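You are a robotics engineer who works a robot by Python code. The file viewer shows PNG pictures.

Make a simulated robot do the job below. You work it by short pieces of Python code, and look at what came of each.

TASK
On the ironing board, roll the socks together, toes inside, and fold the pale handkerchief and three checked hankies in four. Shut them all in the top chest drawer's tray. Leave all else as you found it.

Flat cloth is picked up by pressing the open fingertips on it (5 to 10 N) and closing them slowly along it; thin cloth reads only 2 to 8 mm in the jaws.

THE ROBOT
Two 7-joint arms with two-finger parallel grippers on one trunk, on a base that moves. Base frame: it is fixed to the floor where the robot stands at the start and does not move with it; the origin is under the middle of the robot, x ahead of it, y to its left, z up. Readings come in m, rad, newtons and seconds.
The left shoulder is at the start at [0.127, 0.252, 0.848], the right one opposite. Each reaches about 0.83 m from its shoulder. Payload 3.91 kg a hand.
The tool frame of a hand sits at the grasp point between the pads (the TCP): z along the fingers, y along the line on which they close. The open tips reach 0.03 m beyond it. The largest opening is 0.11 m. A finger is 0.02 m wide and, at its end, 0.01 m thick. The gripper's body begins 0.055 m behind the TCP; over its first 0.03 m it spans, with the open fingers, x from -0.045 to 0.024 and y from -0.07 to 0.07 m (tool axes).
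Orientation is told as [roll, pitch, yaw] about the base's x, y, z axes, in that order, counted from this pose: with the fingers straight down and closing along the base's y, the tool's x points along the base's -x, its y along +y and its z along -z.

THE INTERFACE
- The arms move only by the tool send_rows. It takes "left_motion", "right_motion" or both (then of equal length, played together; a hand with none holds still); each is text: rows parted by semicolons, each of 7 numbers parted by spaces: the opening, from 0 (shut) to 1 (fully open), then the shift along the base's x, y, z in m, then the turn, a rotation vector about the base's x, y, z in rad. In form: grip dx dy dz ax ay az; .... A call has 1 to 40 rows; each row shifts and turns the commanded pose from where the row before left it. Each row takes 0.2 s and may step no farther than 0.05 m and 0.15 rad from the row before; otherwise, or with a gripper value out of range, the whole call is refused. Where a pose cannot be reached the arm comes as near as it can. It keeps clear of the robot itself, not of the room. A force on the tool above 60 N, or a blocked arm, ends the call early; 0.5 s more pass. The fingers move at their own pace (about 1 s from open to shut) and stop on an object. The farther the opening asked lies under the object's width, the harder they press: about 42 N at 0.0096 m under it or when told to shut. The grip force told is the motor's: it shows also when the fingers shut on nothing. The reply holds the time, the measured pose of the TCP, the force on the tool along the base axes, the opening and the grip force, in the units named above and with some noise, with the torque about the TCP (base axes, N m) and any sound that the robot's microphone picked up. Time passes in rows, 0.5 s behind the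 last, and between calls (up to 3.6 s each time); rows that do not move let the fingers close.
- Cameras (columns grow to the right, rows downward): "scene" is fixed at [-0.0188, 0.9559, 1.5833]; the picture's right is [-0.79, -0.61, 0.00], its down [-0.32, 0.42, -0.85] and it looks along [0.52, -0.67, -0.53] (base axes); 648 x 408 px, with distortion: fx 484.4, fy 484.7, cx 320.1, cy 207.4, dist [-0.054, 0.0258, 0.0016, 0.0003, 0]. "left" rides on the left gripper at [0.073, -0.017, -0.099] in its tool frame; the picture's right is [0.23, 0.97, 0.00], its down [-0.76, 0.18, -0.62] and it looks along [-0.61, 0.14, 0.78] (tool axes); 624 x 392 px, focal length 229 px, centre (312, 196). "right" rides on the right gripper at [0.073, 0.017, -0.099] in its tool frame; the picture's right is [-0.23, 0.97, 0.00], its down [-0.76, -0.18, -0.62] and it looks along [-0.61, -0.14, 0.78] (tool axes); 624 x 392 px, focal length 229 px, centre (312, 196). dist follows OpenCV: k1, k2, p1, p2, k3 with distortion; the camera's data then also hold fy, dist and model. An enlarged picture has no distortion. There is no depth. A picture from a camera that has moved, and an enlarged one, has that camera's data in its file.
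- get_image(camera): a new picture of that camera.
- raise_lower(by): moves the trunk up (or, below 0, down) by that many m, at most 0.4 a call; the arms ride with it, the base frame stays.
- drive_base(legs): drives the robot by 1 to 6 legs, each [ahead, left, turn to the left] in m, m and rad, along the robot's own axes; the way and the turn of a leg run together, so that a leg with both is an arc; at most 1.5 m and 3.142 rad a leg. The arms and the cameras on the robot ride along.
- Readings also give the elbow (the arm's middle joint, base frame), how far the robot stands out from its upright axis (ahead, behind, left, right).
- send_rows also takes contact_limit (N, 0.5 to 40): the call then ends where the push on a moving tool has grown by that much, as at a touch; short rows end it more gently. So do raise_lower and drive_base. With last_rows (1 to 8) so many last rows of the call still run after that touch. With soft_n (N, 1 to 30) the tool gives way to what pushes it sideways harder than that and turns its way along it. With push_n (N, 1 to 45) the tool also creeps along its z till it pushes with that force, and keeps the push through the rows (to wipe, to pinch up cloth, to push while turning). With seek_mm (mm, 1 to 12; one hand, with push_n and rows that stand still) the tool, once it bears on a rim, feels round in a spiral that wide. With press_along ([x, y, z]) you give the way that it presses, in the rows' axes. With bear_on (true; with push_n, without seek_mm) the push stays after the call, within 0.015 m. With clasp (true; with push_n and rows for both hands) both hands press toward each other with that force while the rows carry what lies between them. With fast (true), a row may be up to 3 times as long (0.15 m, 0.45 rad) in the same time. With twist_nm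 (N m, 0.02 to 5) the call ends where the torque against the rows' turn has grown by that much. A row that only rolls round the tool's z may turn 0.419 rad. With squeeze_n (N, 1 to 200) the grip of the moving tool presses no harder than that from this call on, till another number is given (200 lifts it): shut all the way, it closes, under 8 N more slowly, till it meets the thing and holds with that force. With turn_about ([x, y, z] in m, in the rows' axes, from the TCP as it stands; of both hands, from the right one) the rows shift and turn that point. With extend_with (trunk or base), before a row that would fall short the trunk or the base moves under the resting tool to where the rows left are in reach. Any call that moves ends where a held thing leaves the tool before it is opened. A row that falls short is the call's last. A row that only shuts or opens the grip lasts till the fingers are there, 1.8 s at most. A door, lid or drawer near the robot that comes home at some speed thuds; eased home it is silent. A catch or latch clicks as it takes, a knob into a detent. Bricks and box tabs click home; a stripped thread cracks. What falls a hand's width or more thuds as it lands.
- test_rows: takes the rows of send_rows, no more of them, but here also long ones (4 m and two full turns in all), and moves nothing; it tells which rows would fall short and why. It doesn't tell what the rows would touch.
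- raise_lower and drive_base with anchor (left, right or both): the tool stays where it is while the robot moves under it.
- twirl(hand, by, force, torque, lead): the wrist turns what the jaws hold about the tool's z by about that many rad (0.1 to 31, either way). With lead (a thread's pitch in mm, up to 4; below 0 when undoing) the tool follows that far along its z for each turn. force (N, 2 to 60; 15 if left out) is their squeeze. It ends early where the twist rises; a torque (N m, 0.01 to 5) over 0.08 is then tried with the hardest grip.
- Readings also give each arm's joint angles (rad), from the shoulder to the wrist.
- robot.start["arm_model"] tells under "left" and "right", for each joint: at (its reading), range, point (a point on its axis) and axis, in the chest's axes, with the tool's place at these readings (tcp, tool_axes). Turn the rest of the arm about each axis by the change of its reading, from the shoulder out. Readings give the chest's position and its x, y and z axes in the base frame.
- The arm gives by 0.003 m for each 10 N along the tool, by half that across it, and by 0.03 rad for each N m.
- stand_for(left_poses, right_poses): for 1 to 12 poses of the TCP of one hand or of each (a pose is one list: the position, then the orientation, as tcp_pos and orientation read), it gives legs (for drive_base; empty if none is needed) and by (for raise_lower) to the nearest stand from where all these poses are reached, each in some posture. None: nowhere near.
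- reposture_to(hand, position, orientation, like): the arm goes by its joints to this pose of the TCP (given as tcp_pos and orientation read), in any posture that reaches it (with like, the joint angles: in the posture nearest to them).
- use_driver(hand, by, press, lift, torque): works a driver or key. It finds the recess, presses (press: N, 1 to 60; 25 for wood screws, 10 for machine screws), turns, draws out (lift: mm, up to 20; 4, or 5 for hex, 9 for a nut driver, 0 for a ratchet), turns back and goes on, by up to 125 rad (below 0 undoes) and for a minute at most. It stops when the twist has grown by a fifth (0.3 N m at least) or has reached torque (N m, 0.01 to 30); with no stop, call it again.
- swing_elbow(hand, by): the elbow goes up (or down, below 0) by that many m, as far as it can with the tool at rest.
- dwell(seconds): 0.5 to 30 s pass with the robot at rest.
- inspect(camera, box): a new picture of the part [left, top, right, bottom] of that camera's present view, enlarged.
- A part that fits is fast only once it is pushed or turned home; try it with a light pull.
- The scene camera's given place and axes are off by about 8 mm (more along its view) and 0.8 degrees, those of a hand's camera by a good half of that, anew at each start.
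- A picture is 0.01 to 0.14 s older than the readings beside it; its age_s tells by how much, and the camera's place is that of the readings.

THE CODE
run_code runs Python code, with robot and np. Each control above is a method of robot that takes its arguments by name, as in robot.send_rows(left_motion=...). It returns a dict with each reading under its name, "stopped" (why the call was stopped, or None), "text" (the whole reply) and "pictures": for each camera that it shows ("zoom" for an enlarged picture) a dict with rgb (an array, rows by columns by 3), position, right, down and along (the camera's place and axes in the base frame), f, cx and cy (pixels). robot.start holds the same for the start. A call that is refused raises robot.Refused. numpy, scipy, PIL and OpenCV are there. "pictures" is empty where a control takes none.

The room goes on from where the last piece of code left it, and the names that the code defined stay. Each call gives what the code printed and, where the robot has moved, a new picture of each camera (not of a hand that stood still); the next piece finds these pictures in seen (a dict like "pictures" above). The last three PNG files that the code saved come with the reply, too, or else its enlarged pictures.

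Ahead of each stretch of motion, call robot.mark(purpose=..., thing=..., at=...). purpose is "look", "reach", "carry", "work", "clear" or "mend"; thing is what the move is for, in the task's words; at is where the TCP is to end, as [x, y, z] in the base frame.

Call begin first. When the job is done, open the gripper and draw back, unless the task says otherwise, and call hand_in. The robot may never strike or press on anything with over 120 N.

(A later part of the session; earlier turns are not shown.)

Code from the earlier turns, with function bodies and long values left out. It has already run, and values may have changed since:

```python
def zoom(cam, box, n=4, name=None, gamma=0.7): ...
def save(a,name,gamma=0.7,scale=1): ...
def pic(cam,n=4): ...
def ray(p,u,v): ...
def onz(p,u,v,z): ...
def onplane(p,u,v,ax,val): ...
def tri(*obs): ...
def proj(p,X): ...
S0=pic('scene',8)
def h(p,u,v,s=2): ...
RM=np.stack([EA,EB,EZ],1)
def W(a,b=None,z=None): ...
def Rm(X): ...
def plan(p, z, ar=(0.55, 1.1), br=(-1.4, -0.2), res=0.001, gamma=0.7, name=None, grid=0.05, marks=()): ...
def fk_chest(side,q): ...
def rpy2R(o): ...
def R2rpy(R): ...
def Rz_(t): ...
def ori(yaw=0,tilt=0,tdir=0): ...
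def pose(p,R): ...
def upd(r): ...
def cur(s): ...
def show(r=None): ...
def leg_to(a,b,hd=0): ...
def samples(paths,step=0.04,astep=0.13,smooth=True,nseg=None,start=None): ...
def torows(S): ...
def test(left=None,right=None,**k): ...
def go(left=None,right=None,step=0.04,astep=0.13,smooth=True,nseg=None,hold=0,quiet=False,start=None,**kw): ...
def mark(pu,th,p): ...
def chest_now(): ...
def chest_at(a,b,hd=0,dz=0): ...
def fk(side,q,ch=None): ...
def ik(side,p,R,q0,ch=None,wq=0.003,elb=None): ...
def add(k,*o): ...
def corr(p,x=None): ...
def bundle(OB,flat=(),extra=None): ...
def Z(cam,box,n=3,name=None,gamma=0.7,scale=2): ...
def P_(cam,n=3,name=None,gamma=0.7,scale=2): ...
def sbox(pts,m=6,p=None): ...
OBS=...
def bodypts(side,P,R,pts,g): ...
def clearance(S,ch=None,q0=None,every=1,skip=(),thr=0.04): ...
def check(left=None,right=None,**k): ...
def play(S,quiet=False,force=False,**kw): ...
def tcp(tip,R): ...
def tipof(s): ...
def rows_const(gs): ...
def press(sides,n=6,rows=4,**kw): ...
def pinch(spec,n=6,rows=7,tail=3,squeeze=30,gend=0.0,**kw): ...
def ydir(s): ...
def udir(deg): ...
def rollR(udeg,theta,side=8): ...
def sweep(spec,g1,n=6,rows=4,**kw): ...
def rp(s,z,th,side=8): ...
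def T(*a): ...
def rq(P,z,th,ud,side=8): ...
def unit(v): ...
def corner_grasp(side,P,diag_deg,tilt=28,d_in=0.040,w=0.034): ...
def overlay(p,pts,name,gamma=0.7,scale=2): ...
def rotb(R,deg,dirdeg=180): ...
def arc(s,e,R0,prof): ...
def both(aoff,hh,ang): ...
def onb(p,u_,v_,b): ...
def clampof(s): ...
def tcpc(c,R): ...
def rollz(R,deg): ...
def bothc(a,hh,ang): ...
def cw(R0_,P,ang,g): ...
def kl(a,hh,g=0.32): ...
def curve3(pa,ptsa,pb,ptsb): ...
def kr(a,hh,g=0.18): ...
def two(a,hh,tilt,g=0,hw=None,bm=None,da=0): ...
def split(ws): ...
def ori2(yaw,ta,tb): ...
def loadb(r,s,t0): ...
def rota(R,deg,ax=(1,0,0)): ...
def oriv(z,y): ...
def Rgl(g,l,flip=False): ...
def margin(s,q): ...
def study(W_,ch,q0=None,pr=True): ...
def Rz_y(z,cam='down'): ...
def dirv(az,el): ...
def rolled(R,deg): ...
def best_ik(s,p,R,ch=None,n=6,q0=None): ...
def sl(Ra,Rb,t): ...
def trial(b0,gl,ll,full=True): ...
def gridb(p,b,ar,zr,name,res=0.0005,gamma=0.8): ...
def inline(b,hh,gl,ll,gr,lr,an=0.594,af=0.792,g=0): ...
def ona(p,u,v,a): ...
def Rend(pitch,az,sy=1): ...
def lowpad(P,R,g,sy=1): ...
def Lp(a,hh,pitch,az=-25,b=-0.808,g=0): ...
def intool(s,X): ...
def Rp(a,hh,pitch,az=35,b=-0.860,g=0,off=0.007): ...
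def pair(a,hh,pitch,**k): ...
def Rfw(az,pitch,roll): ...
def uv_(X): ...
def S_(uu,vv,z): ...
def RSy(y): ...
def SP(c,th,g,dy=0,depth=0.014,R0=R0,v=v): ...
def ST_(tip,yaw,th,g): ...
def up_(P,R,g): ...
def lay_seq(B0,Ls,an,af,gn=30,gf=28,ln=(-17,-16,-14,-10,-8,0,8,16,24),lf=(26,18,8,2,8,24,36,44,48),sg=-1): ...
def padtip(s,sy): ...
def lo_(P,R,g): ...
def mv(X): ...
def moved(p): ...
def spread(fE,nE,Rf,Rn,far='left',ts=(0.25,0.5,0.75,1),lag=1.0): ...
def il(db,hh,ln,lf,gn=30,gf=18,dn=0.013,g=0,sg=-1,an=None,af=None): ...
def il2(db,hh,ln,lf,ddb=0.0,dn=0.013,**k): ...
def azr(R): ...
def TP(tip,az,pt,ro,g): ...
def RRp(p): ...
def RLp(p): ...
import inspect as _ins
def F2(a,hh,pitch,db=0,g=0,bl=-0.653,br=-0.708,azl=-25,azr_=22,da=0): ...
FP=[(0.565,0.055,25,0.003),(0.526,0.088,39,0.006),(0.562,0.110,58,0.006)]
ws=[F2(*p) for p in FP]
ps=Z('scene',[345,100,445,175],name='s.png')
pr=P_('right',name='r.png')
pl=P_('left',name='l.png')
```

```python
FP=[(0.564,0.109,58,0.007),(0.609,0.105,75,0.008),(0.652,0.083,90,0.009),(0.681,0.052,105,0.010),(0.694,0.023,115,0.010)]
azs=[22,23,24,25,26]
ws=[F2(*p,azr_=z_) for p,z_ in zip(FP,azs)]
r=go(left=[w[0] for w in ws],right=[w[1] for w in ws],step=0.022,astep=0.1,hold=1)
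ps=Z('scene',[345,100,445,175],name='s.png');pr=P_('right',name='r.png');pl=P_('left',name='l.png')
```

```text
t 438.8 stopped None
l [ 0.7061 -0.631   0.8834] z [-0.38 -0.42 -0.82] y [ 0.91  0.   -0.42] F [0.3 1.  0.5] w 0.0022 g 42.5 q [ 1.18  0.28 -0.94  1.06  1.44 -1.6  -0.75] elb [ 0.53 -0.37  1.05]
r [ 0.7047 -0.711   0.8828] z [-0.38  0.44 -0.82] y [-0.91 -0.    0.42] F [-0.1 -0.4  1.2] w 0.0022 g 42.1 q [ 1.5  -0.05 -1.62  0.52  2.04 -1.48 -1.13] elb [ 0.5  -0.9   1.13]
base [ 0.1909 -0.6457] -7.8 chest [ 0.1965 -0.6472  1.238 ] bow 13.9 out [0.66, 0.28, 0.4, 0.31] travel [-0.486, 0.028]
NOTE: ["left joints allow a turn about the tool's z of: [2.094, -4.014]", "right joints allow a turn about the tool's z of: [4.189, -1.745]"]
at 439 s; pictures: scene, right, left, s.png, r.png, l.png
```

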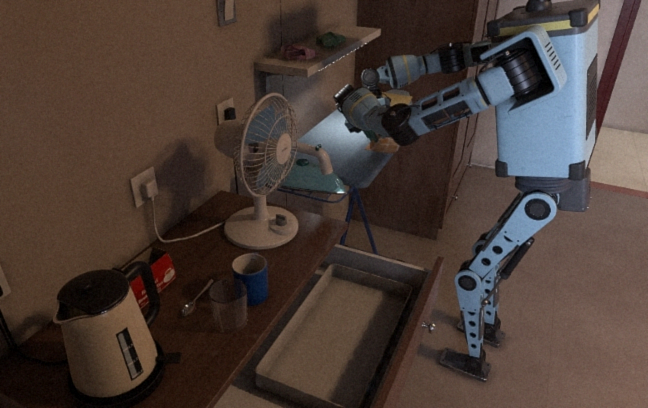

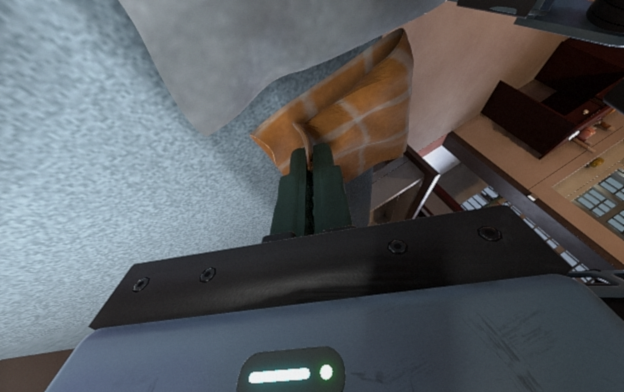

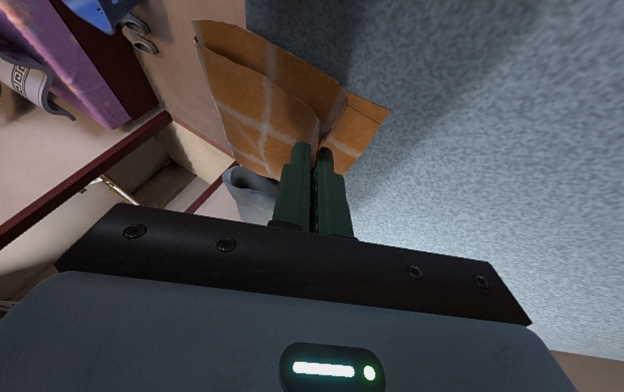

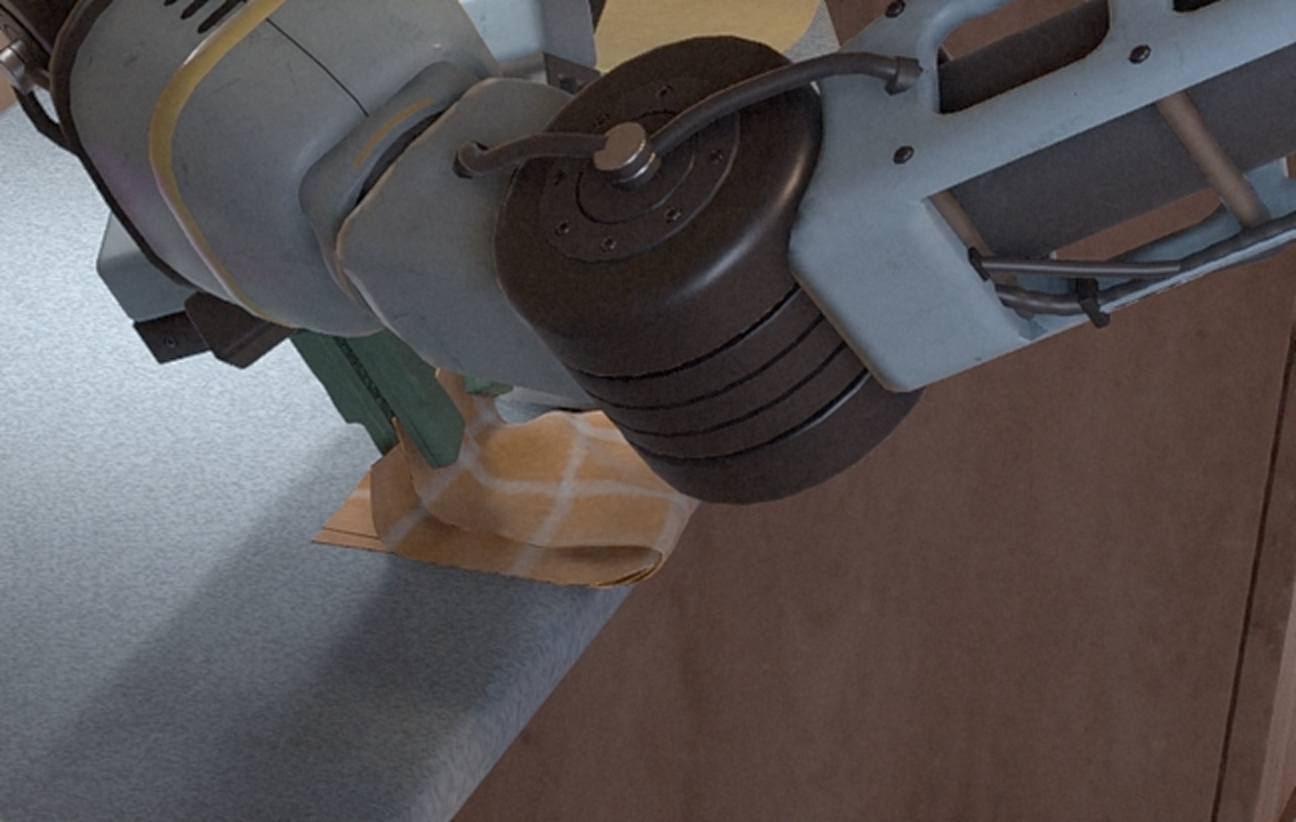

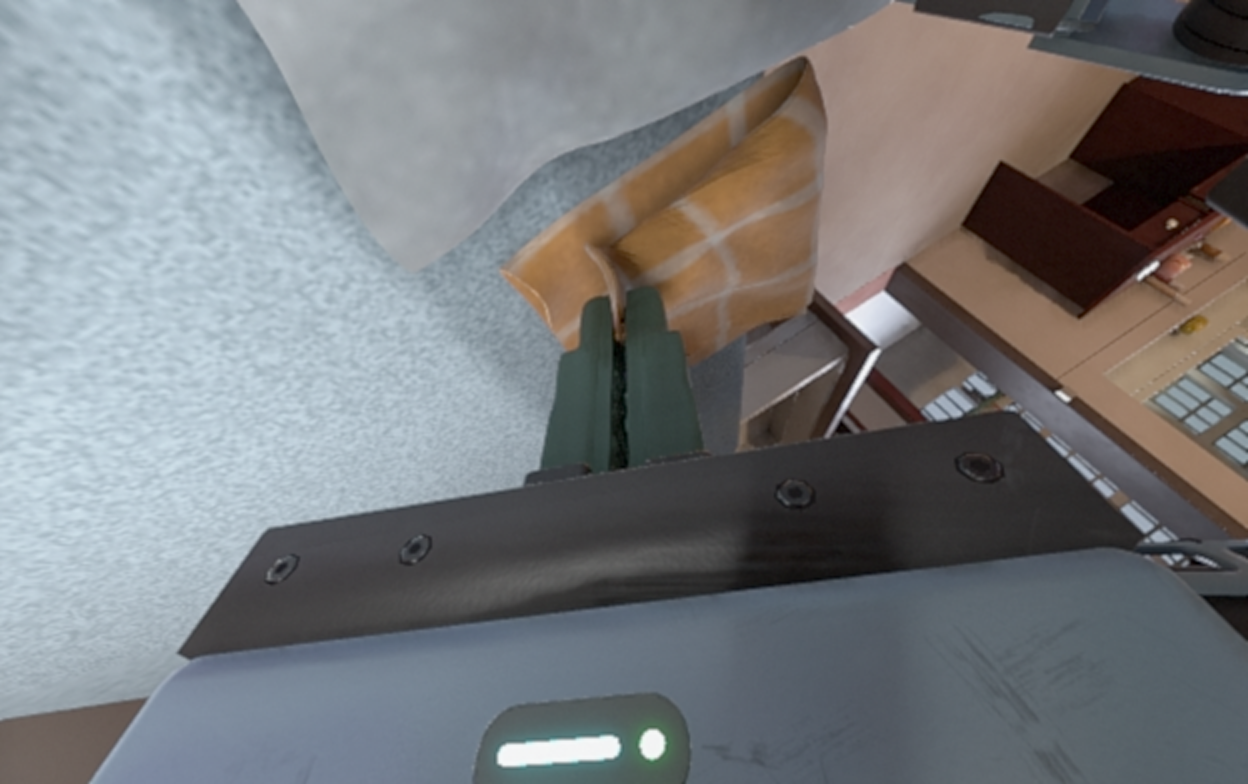

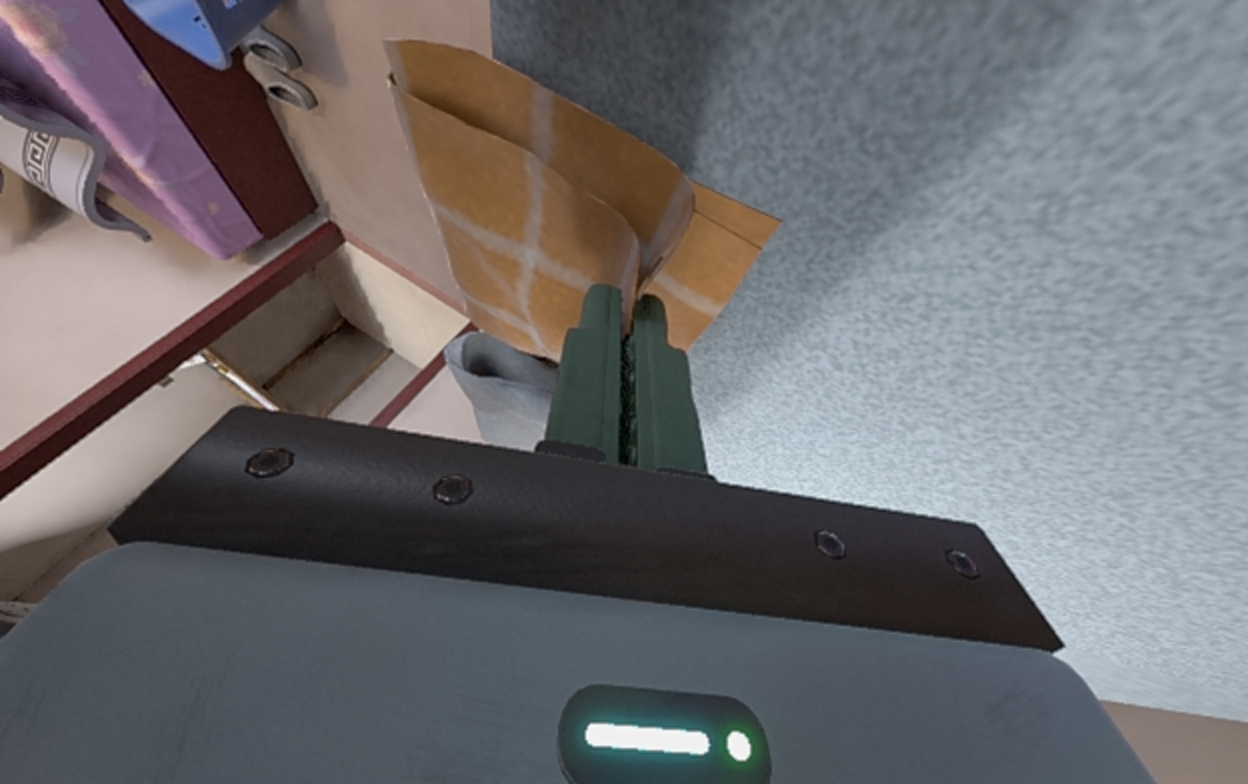

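```python
def pw(w):
    for p,R,g in w:
        Rr=RM.T@R;print('tip',(p+0.03*Rr[:,2]).round(3),'z',Rr[:,2].round(2),'x',Rr[:,0].round(2),'g',g)
for n in ('REL_L','REL_R','GO_L','GO_R'):
    print(n);pw(globals()[n])
print(OBS)
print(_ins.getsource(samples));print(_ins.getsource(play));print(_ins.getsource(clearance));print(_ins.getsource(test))
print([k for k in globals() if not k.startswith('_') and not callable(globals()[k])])
```

```text
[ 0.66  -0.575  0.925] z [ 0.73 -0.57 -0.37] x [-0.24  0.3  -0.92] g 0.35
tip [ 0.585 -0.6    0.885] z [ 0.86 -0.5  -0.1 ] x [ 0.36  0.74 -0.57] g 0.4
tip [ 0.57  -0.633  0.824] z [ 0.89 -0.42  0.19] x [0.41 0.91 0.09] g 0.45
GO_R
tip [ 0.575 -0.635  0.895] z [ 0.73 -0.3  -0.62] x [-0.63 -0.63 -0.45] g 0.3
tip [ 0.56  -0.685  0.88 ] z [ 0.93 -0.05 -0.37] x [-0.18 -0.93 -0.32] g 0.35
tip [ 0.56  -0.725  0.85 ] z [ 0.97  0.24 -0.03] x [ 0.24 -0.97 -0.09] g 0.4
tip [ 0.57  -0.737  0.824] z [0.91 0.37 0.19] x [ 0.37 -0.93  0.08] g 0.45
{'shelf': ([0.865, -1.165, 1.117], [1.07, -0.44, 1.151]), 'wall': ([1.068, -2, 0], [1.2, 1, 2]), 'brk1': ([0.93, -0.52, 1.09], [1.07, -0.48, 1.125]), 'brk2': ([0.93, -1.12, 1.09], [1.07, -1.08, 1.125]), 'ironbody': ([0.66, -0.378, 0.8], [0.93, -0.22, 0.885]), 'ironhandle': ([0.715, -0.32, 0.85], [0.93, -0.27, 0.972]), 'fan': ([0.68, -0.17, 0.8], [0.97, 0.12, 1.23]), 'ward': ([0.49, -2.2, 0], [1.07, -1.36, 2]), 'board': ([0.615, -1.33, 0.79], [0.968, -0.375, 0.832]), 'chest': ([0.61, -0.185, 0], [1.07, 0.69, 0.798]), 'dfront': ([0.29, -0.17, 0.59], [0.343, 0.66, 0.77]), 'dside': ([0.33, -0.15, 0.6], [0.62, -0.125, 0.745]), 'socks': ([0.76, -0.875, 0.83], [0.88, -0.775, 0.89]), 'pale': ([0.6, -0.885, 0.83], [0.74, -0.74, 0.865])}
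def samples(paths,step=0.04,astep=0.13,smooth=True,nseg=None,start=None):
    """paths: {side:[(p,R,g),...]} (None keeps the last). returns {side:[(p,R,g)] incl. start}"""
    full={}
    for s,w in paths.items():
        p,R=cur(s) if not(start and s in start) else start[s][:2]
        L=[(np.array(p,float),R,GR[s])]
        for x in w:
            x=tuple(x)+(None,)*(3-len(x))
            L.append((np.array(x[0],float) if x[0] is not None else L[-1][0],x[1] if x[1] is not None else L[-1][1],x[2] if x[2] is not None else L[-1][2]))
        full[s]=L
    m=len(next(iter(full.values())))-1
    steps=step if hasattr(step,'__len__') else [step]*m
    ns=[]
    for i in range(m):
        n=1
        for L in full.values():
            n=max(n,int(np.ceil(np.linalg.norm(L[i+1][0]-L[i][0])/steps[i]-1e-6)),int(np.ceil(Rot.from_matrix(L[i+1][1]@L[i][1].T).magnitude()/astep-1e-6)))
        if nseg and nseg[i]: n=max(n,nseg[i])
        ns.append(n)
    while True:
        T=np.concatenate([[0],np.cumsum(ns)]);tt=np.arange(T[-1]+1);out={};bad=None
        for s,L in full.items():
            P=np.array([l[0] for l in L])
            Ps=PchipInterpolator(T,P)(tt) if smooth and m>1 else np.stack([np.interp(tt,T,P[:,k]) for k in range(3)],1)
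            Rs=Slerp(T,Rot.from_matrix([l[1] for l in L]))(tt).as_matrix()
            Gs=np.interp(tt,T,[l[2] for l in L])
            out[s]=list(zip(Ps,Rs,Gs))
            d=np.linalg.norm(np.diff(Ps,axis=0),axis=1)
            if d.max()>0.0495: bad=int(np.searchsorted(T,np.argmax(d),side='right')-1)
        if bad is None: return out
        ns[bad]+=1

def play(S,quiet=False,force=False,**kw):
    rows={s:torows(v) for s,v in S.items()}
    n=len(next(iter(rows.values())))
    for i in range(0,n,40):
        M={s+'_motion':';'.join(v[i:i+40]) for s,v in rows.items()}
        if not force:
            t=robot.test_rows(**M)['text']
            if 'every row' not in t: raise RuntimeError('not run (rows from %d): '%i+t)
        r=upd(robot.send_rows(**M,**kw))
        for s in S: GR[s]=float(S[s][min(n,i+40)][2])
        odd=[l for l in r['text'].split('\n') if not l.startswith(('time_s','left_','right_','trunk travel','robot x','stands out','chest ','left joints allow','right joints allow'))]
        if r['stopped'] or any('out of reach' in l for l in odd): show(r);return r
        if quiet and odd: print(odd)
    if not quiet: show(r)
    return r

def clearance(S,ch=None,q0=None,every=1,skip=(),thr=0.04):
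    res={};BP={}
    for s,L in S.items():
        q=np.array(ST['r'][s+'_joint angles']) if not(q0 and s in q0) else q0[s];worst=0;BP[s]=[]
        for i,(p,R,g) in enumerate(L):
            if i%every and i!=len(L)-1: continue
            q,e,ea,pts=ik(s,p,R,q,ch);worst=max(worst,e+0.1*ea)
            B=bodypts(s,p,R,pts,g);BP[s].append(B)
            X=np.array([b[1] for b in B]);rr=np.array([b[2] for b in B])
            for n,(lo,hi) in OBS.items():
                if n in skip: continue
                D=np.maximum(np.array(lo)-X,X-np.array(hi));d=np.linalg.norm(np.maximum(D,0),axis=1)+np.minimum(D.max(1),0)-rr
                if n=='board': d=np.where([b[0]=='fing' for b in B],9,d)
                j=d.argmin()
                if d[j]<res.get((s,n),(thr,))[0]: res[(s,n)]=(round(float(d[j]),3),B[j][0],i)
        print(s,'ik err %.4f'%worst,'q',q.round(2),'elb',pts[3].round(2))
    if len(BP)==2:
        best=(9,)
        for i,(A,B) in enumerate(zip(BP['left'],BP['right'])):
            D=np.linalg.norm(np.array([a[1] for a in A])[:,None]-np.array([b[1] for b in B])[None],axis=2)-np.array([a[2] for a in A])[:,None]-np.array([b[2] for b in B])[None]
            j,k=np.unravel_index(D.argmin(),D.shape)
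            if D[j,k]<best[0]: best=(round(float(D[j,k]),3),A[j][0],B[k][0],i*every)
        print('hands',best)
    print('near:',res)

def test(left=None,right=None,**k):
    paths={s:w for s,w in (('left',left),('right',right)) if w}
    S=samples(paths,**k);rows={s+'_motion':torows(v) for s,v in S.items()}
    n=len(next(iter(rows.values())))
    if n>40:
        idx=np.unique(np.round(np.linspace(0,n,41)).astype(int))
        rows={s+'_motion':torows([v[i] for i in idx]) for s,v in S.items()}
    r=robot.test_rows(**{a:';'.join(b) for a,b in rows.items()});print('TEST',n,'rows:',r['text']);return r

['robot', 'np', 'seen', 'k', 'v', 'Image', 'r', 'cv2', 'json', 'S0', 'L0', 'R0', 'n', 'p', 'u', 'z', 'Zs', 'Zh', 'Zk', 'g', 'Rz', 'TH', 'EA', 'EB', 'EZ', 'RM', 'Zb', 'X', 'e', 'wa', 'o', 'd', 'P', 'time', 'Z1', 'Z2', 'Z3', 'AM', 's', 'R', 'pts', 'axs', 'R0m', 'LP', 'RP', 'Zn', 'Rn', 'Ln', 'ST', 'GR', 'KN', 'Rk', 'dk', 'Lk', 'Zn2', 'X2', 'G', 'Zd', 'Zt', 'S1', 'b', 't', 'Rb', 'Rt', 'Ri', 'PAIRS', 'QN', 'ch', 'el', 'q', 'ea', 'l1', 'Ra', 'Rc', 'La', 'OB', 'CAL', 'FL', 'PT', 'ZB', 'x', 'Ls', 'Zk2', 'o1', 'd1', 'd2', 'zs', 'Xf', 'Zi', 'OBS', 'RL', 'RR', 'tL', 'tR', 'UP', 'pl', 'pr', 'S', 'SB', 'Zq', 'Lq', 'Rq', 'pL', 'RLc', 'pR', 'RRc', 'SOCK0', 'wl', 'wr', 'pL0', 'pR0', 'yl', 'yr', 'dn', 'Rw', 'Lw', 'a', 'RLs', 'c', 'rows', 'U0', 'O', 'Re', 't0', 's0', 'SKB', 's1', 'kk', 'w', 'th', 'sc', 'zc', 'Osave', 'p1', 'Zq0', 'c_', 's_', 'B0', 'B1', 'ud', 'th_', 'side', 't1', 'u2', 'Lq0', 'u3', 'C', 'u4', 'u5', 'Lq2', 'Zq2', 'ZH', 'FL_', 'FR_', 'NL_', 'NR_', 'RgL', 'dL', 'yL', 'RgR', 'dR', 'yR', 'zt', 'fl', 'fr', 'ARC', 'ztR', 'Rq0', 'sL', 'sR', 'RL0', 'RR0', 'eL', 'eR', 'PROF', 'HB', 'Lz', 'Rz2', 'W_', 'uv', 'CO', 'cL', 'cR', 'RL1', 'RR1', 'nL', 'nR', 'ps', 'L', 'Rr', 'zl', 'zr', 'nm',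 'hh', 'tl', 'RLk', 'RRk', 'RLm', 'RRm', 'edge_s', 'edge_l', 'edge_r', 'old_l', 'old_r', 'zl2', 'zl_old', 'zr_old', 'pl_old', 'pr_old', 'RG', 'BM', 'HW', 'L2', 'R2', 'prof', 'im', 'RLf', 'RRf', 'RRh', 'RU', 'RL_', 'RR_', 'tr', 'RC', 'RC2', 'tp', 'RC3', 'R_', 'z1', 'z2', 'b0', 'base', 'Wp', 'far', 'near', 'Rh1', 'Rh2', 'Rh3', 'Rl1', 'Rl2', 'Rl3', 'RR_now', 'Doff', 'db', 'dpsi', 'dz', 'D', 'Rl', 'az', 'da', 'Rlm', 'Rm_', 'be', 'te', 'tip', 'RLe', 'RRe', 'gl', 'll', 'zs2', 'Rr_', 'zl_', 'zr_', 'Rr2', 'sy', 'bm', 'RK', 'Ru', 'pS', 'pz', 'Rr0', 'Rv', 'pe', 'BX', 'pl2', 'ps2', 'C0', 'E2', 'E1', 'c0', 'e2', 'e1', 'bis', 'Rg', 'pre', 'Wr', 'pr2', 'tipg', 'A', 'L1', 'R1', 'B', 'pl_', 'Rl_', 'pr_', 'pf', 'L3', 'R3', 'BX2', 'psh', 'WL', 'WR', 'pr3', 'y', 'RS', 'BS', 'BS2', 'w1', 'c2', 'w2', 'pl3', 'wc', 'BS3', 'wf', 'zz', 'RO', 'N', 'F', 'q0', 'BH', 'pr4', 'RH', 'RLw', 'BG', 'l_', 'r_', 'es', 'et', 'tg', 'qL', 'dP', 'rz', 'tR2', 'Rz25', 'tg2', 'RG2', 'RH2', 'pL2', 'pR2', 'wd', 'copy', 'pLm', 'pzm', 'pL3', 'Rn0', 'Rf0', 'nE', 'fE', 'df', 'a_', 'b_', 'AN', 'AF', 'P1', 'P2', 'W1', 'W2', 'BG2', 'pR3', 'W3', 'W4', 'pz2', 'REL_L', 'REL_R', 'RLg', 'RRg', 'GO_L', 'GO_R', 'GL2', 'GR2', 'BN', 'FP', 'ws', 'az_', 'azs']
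at 439 s; pictures: none, as the robot has not moved
```

```python
def rel2(a,bl,br,azr_=26,z0=0.858,p0=115):
    L=[];Rr=[]
    for (da,dz,db,pt,g) in ((0,0,0,p0,0.14),(0.011,0.026,0.010,p0-4,0.15),(0.012,0.055,0.022,98,0.18)):
        Rl,R_=Rend(pt,-25,1),Rend(pt,azr_,-1)
        L.append((tcp([a+da,bl+db,z0+dz],Rl),Rl,g));Rr.append((tcp([a+da,br-db*0.6,z0+dz],R_),R_,g))
    return L,Rr
RL_a,RR_a=rel2(0.694,-0.643,-0.698)
def RT(p,az=8): return Rend(p,az,-1)
Lw=[(tcp([0.70,-0.595,0.95],Rgl(8,-28)),Rgl(8,-28),0.25),TP([0.69,-0.565,0.99],-75,50,35,0.3),TP([0.69,-0.55,1.02],-82,42,0,0.3)]
Rw=[(tcp([0.645,-0.70,0.925],RT(68,20)),RT(68,20),0.3),(tcp([0.575,-0.68,0.895],RT(32,12)),RT(32,12),0.42),lowpad([0.578,-0.665,0.812],RT(-2),0.52,-1)]
pw(Lw);pw(Rw)
print(check(left=RL_a+Lw,right=RR_a+Rw,step=0.035,astep=0.145))
```

```text
tip [ 0.7   -0.595  0.95 ] z [ 0.14 -0.46 -0.87] x [-0.99 -0.07 -0.12] g 0.25
tip [ 0.69  -0.565  0.99 ] z [ 0.17 -0.62 -0.77] x [ 0.72 -0.46  0.53] g 0.3
tip [ 0.69 -0.55  1.02] z [ 0.1  -0.74 -0.67] x [ 0.09 -0.66  0.74] g 0.3
tip [ 0.645 -0.7    0.925] z [ 0.35  0.34 -0.87] x [ 0.13 -0.94 -0.32] g 0.3
tip [ 0.575 -0.68   0.895] z [ 0.83  0.21 -0.52] x [ 0.18 -0.98 -0.11] g 0.42
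tip [ 0.577 -0.665  0.841] z [0.99 0.14 0.03] x [ 0.14 -0.99  0.  ] g 0.52
TEST 37 rows: every row is in reach
left ik err 0.0000 q [ 0.74  0.18  0.07  1.89  1.06 -1.94  2.37] elb [ 0.44 -0.36  0.96]
right ik err 0.0001 q [ 1.13  0.1  -2.27  1.63 -0.8  -1.76  0.53] elb [ 0.42 -0.94  1.01]
hands (0.046, 'body', 'body', 0)
near: {('right', 'socks'): (0.019, 'body', 0), ('right', 'pale'): (0.023, 'fing', 0)}
True
at 439 s; pictures: scene
```

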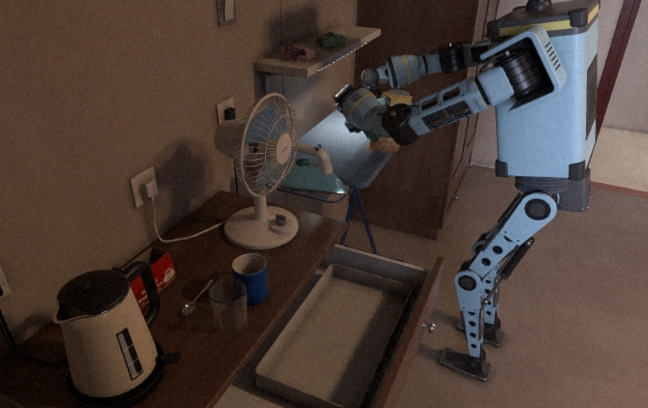

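```python
Lw=[(tcp([0.70,-0.595,0.95],Rend(92,-25,1)@Rz_(np.radians(0))),None,0.25)]
Ra_=sl(Rend(98,-25,1),Rgl(8,-28),0.55)
Lw=[(tcp([0.70,-0.595,0.95],Ra_),Ra_,0.25),TP([0.69,-0.565,0.99],-75,55,-60,0.3),TP([0.69,-0.55,1.02],-82,42,0,0.3)]
pw(RL_a+Lw)
ok=check(left=RL_a+Lw,right=RR_a+Rw,step=0.035,astep=0.145)
if ok:
    mark('clear','orange checked hanky',RR_a[-1][0])
    r=go(left=RL_a,right=RR_a,step=0.02,nseg=[3,0,0],quiet=True)
    mark('reach','orange checked hanky',Rw[-1][0])
    r=go(left=Lw,right=Rw,step=0.035,astep=0.145)
    ps=Z('scene',[345,100,445,175],name='s.png');pr=P_('right',name='r.png');pl=P_('left',name='l.png')
```

```text
tip [ 0.694 -0.643  0.858] z [-0.38 -0.42 -0.82] x [-0.18  0.91 -0.38] g 0.14
tip [ 0.705 -0.633  0.884] z [-0.32 -0.42 -0.85] x [-0.15  0.91 -0.39] g 0.15
tip [ 0.706 -0.621  0.913] z [-0.13 -0.42 -0.9 ] x [-0.06  0.91 -0.42] g 0.18
tip [ 0.7   -0.595  0.95 ] z [ 0.01 -0.5  -0.87] x [-0.78  0.54 -0.32] g 0.25
tip [ 0.69  -0.565  0.99 ] z [ 0.15 -0.55 -0.82] x [-0.73 -0.62  0.29] g 0.3
tip [ 0.69 -0.55  1.02] z [ 0.1  -0.74 -0.67] x [ 0.09 -0.66  0.74] g 0.3
TEST 27 rows: every row is in reach
left ik err 0.0000 q [ 0.77  0.54 -0.24  1.89  1.34 -1.58  2.51] elb [ 0.44 -0.26  1.  ]
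right ik err 0.0001 q [ 1.1   0.12 -2.23  1.63 -0.83 -1.73  0.5 ] elb [ 0.42 -0.95  1.  ]
hands (0.046, 'body', 'body', 0)
near: {('right', 'socks'): (0.019, 'body', 0), ('right', 'pale'): (0.023, 'fing', 0)}
t 446.0 stopped None
l [ 0.6873 -0.5272  1.0405] z [ 0.1  -0.74 -0.67] y [-0.99 -0.14  0.  ] F [0.1 1.3 0.8] w 0.032 g 0.0 q [ 0.8   0.61 -0.31  1.89  1.4  -1.5   2.53] elb [ 0.44 -0.24  1.01]
r [ 0.547  -0.6688  0.8399] z [0.99 0.14 0.03] y [ 0.03 -0.   -1.  ] F [-0.3 -0.2  0.9] w 0.0573 g 0.0 q [ 1.03  0.17 -2.13  1.64 -0.92 -1.66  0.44] elb [ 0.4  -0.96  0.99]
base [ 0.1911 -0.6456] -7.8 chest [ 0.1969 -0.6471  1.2377] bow 14.0 out [0.52, 0.28, 0.51, 0.35] travel [-0.486, 0.028]
NOTE: ["left joints allow a turn about the tool's z of: [5.411, -0.698]", "right joints allow a turn about the tool's z of: [2.793, -3.665]"]
at 446 s; pictures: scene, right, left, s.png, r.png, l.png
```

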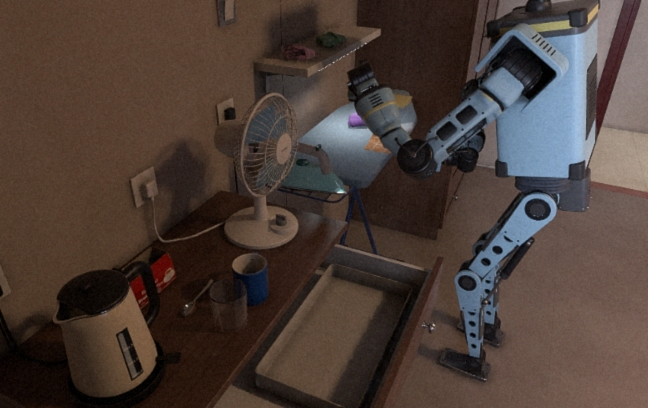

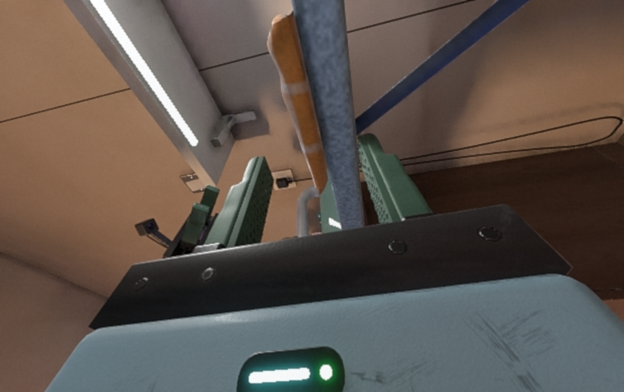

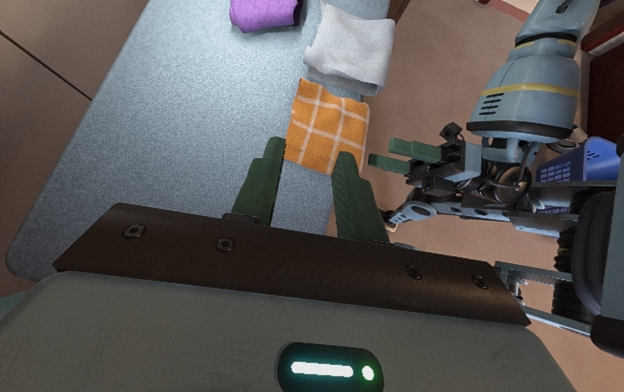

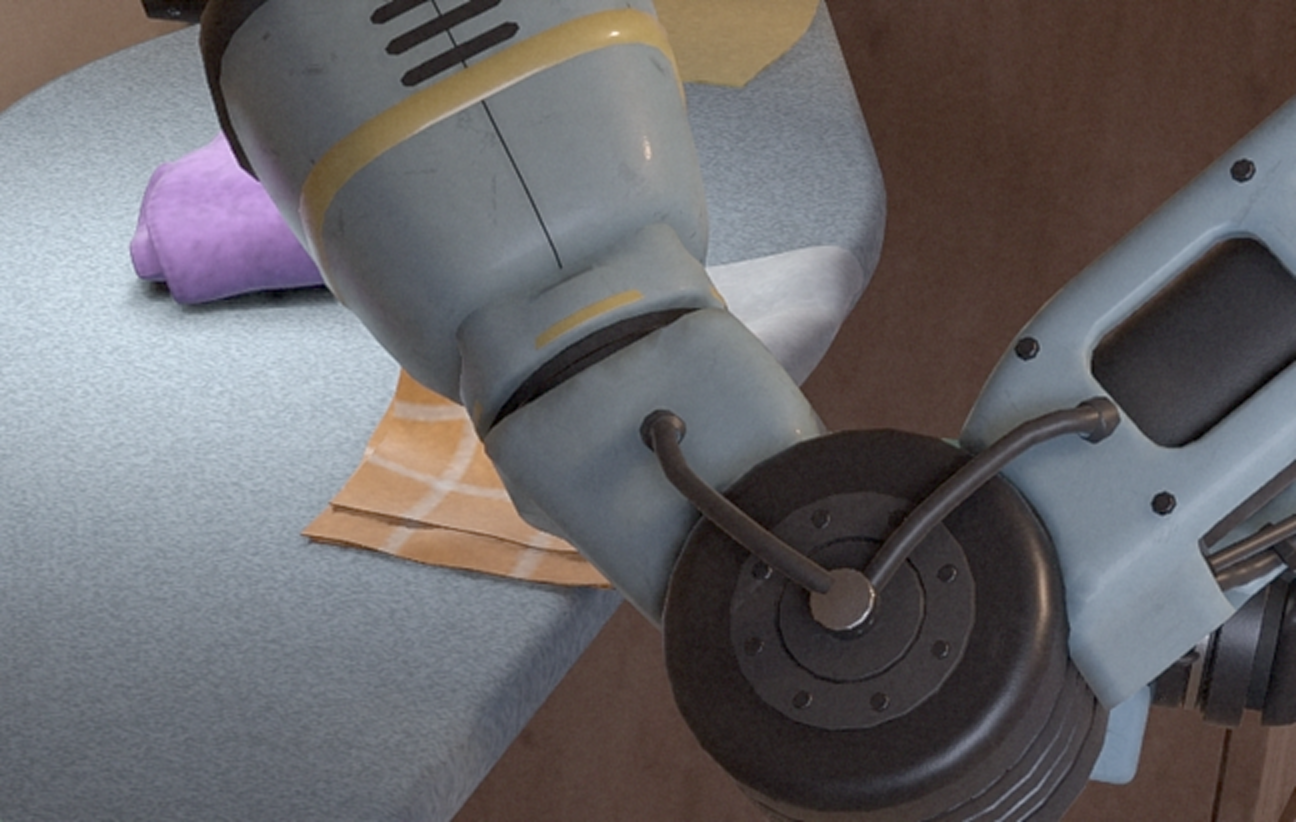

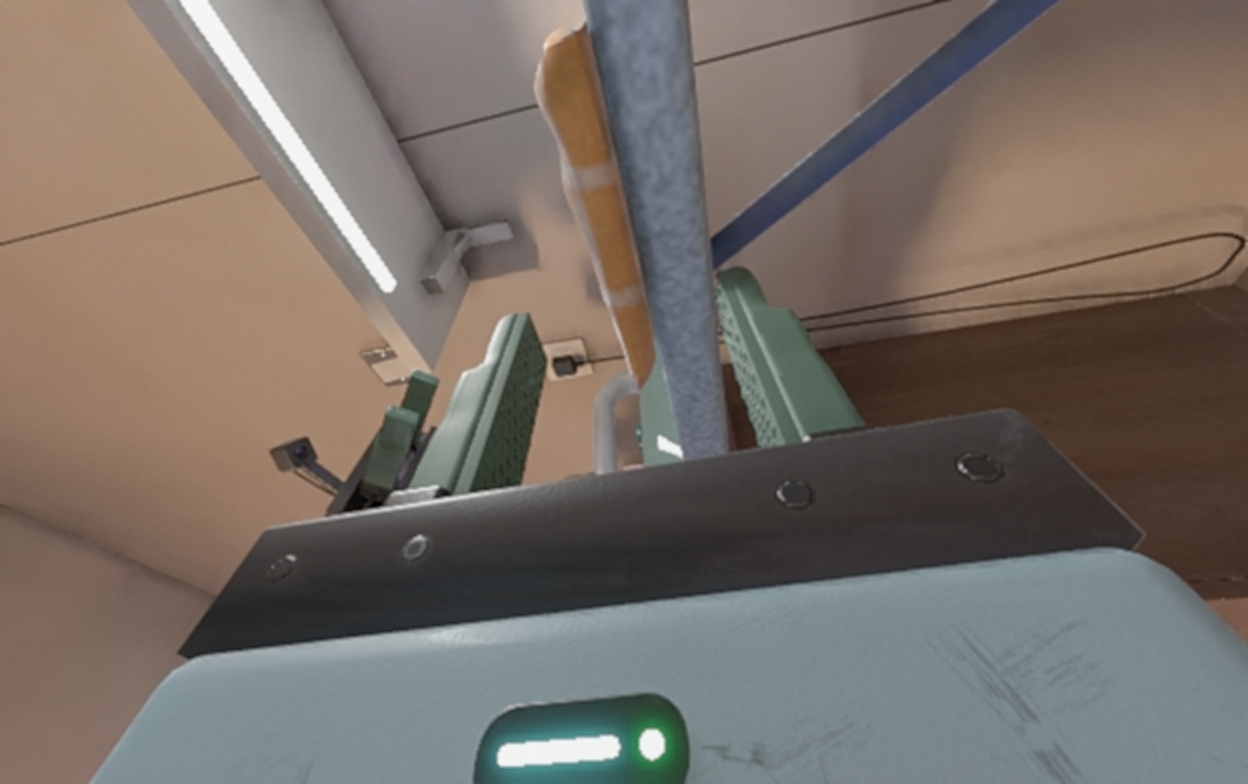

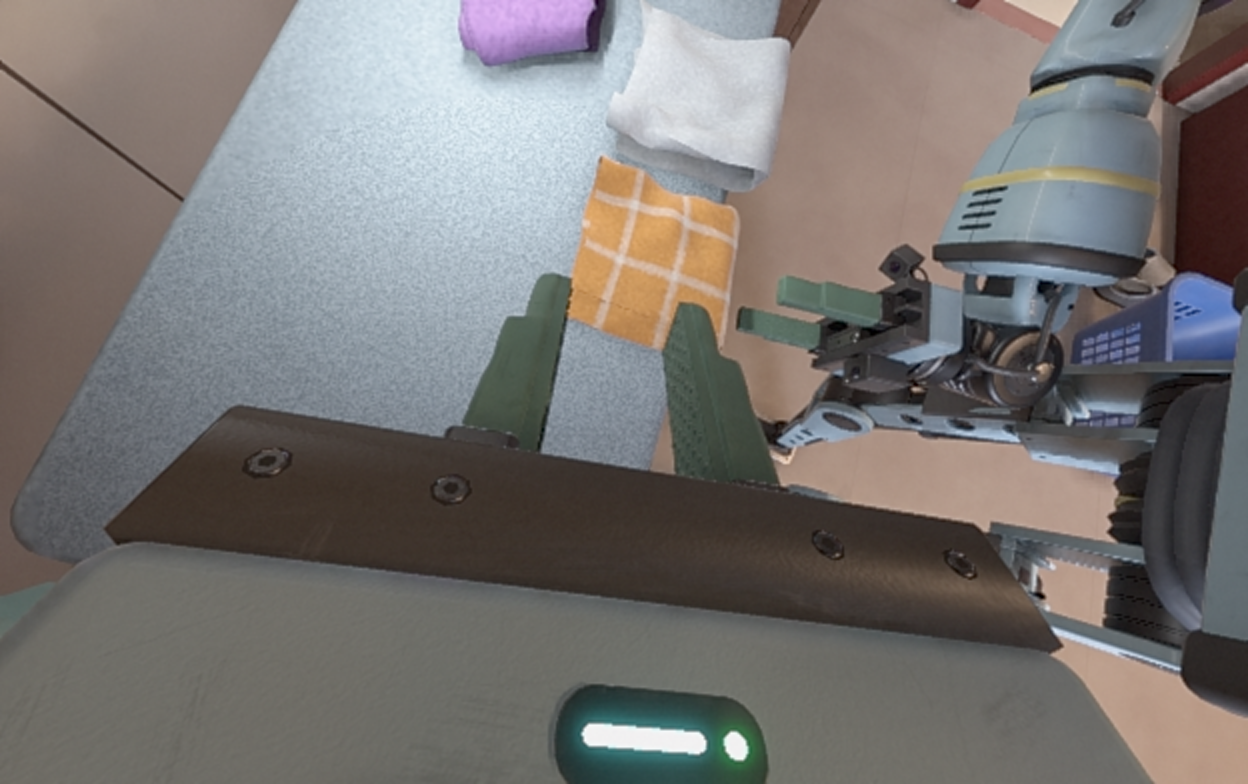

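```python
zl=Z('left',[260,55,400,190],name='l.png',gamma=0.8)
for u,v in ((603,157),(569,316),(738,208),(724,345),(660,348)): print((u,v),Rm(onz(pl,u/2,v/2,0.845)))
print('loop right end',T(h(pl,738,208),h(pr,560,35)),'left end',T(h(pl,724,345),h(pr,640,384)))
for u,v in ((642,3),(608,120),(789,40),(750,190),(617,152)): print('pale',(u,v),Rm(onz(pl,u/2,v/2,0.85)))
Z0=Z('scene',[350,85,430,150],name='s.png')
import itertools
im=Z0['rgb'].copy()
print(S0.keys())
```

```text
(603, 157) [ 0.7326 -0.729   0.845 ]
(569, 316) [ 0.7175 -0.6007  0.845 ]
(738, 208) [ 0.6204 -0.7315  0.845 ]
(724, 345) [ 0.602  -0.6197  0.845 ]
(660, 348) [ 0.6479 -0.6008  0.845 ]
loop right end (array([ 0.6202, -0.7325,  0.8419]), [0.0012, 0.0012]) left end (array([ 0.5999, -0.6183,  0.8435]), [0.0031, 0.0031])
pale (642, 3) [ 0.7443 -0.8683  0.85  ]
pale (608, 120) [ 0.738  -0.7564  0.85  ]
pale (789, 40) [ 0.6189 -0.8956  0.85  ]
pale (750, 190) [ 0.6163 -0.7467  0.85  ]
pale (617, 152) [ 0.7236 -0.7337  0.85  ]
dict_keys(['position', 'right', 'down', 'along', 'f', 'cx', 'cy', 'fy', 'dist', 'model', 'age_s', 'rgb', 'cam'])
at 446 s; pictures: l.png, s.png
```

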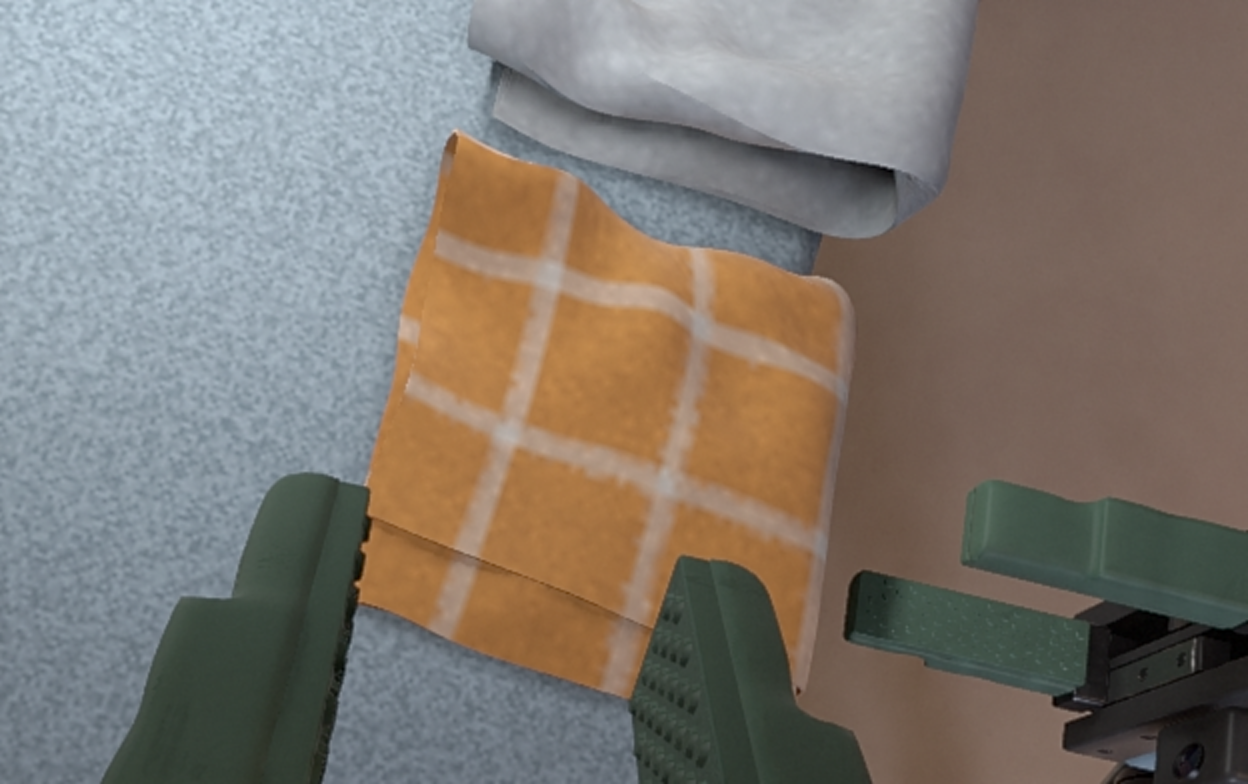

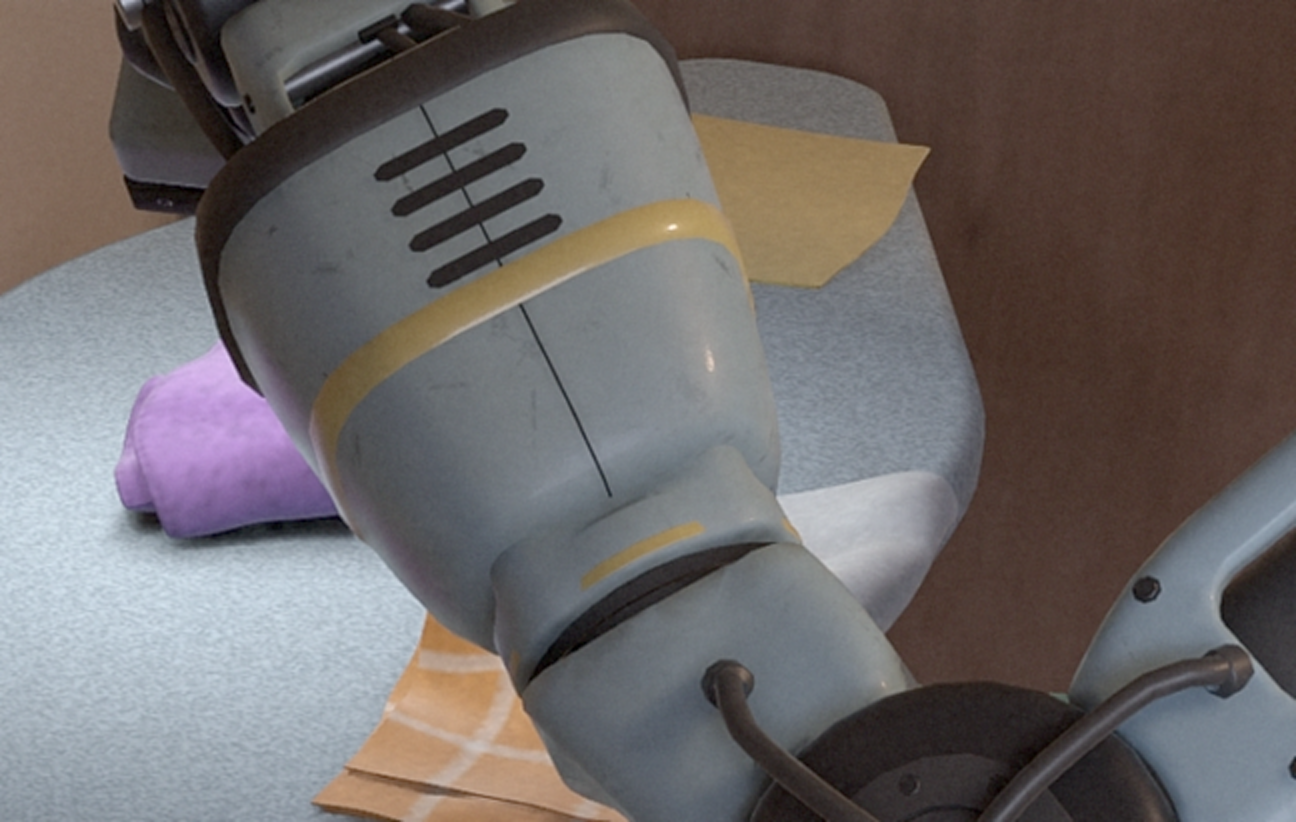

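```python
for u,v in ((965,512),(980,470),(984,420),(968,365),(942,275),(917,195),(823,287),(930,147)): print((u,v),Rm(onz(Z0,u/2,v/2,0.822)),Rm(onz(Z0,u/2,v/2,0.832)))
for u,v in ((780,0),(725,200),(665,405),(650,470)): print('L',Rm(onz(pl,u/2,v/2,0.822)))
```

```text
(965, 512) [ 0.6162 -0.9435  0.822 ] [ 0.6106 -0.9186  0.832 ]
(980, 470) [ 0.6215 -0.9824  0.822 ] [ 0.6159 -0.957   0.832 ]
(984, 420) [ 0.6324 -1.0283  0.822 ] [ 0.6266 -1.0023  0.832 ]
(968, 365) [ 0.6514 -1.0777  0.822 ] [ 0.6453 -1.051   0.832 ]
(942, 275) [ 0.6841 -1.1634  0.822 ] [ 0.6777 -1.1356  0.832 ]
(917, 195) [ 0.716  -1.2447  0.822 ] [ 0.7091 -1.2158  0.832 ]
(823, 287) [ 0.7197 -1.132   0.822 ] [ 0.7127 -1.1046  0.832 ]
(930, 147) [ 0.7265 -1.3009  0.822 ] [ 0.7194 -1.2713  0.832 ]
L [ 0.6302 -0.9692  0.822 ]
L [ 0.6272 -0.7509  0.822 ]
L [ 0.6274 -0.5664  0.822 ]
L [ 0.6245 -0.5157  0.822 ]
at 446 s; pictures: none, as the robot has not moved
```

```python
R0=RT(-6)
w=[lowpad([0.604,-0.660,0.822],R0,0.42,-1),lowpad([0.614,-0.658,0.829],R0,0.36,-1)]
mark('reach','orange checked hanky',lowpad([0.625,-0.657,0.832],R0,0.33,-1)[0])
r=go(right=w,step=0.02,quiet=True)
r=go(right=[lowpad([0.627,-0.657,0.833],R0,0.33,-1)],step=0.005,contact_limit=2.5)
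print(padtip('right',1))
zl=Z('left',[290,70,430,205],name='l.png',gamma=0.8);zr=Z('right',[250,60,410,220],name='r.png',gamma=0.6)
```

```text
t 448.1 stopped stopped in row 3 (right hand): the force on the tool changed by as much as was asked; the commanded pose now lies on the row's line, as far along as the tool got
l [ 0.6872 -0.5272  1.0405] z [ 0.1  -0.74 -0.67] y [-0.99 -0.13  0.  ] F [0.1 1.  0.2] w 0.032 g 0.0 q [ 0.8   0.61 -0.31  1.89  1.4  -1.5   2.52] elb [ 0.44 -0.24  1.01]
r [ 0.5865 -0.6616  0.8464] z [0.99 0.14 0.1 ] y [ 0.1   0.   -0.99] F [-1.  -0.6  1.7] w 0.0362 g 0.2 q [ 1.06  0.13 -2.09  1.51 -0.94 -1.6   0.48] elb [ 0.41 -0.95  0.99]
base [ 0.1911 -0.6456] -7.8 chest [ 0.1967 -0.647   1.2377] bow 13.9 out [0.52, 0.28, 0.51, 0.34] travel [-0.486, 0.028]
NOTE: ["right joints allow a turn about the tool's z of: [2.618, -3.84]", "stopped in row 3 (right hand): the force on the tool changed by as much as was asked; the commanded pose now lies on the row's line, as far along as the tool got"]
[ 0.6179 -0.6575  0.8315]
at 448 s; pictures: scene, right, l.png, r.png
```

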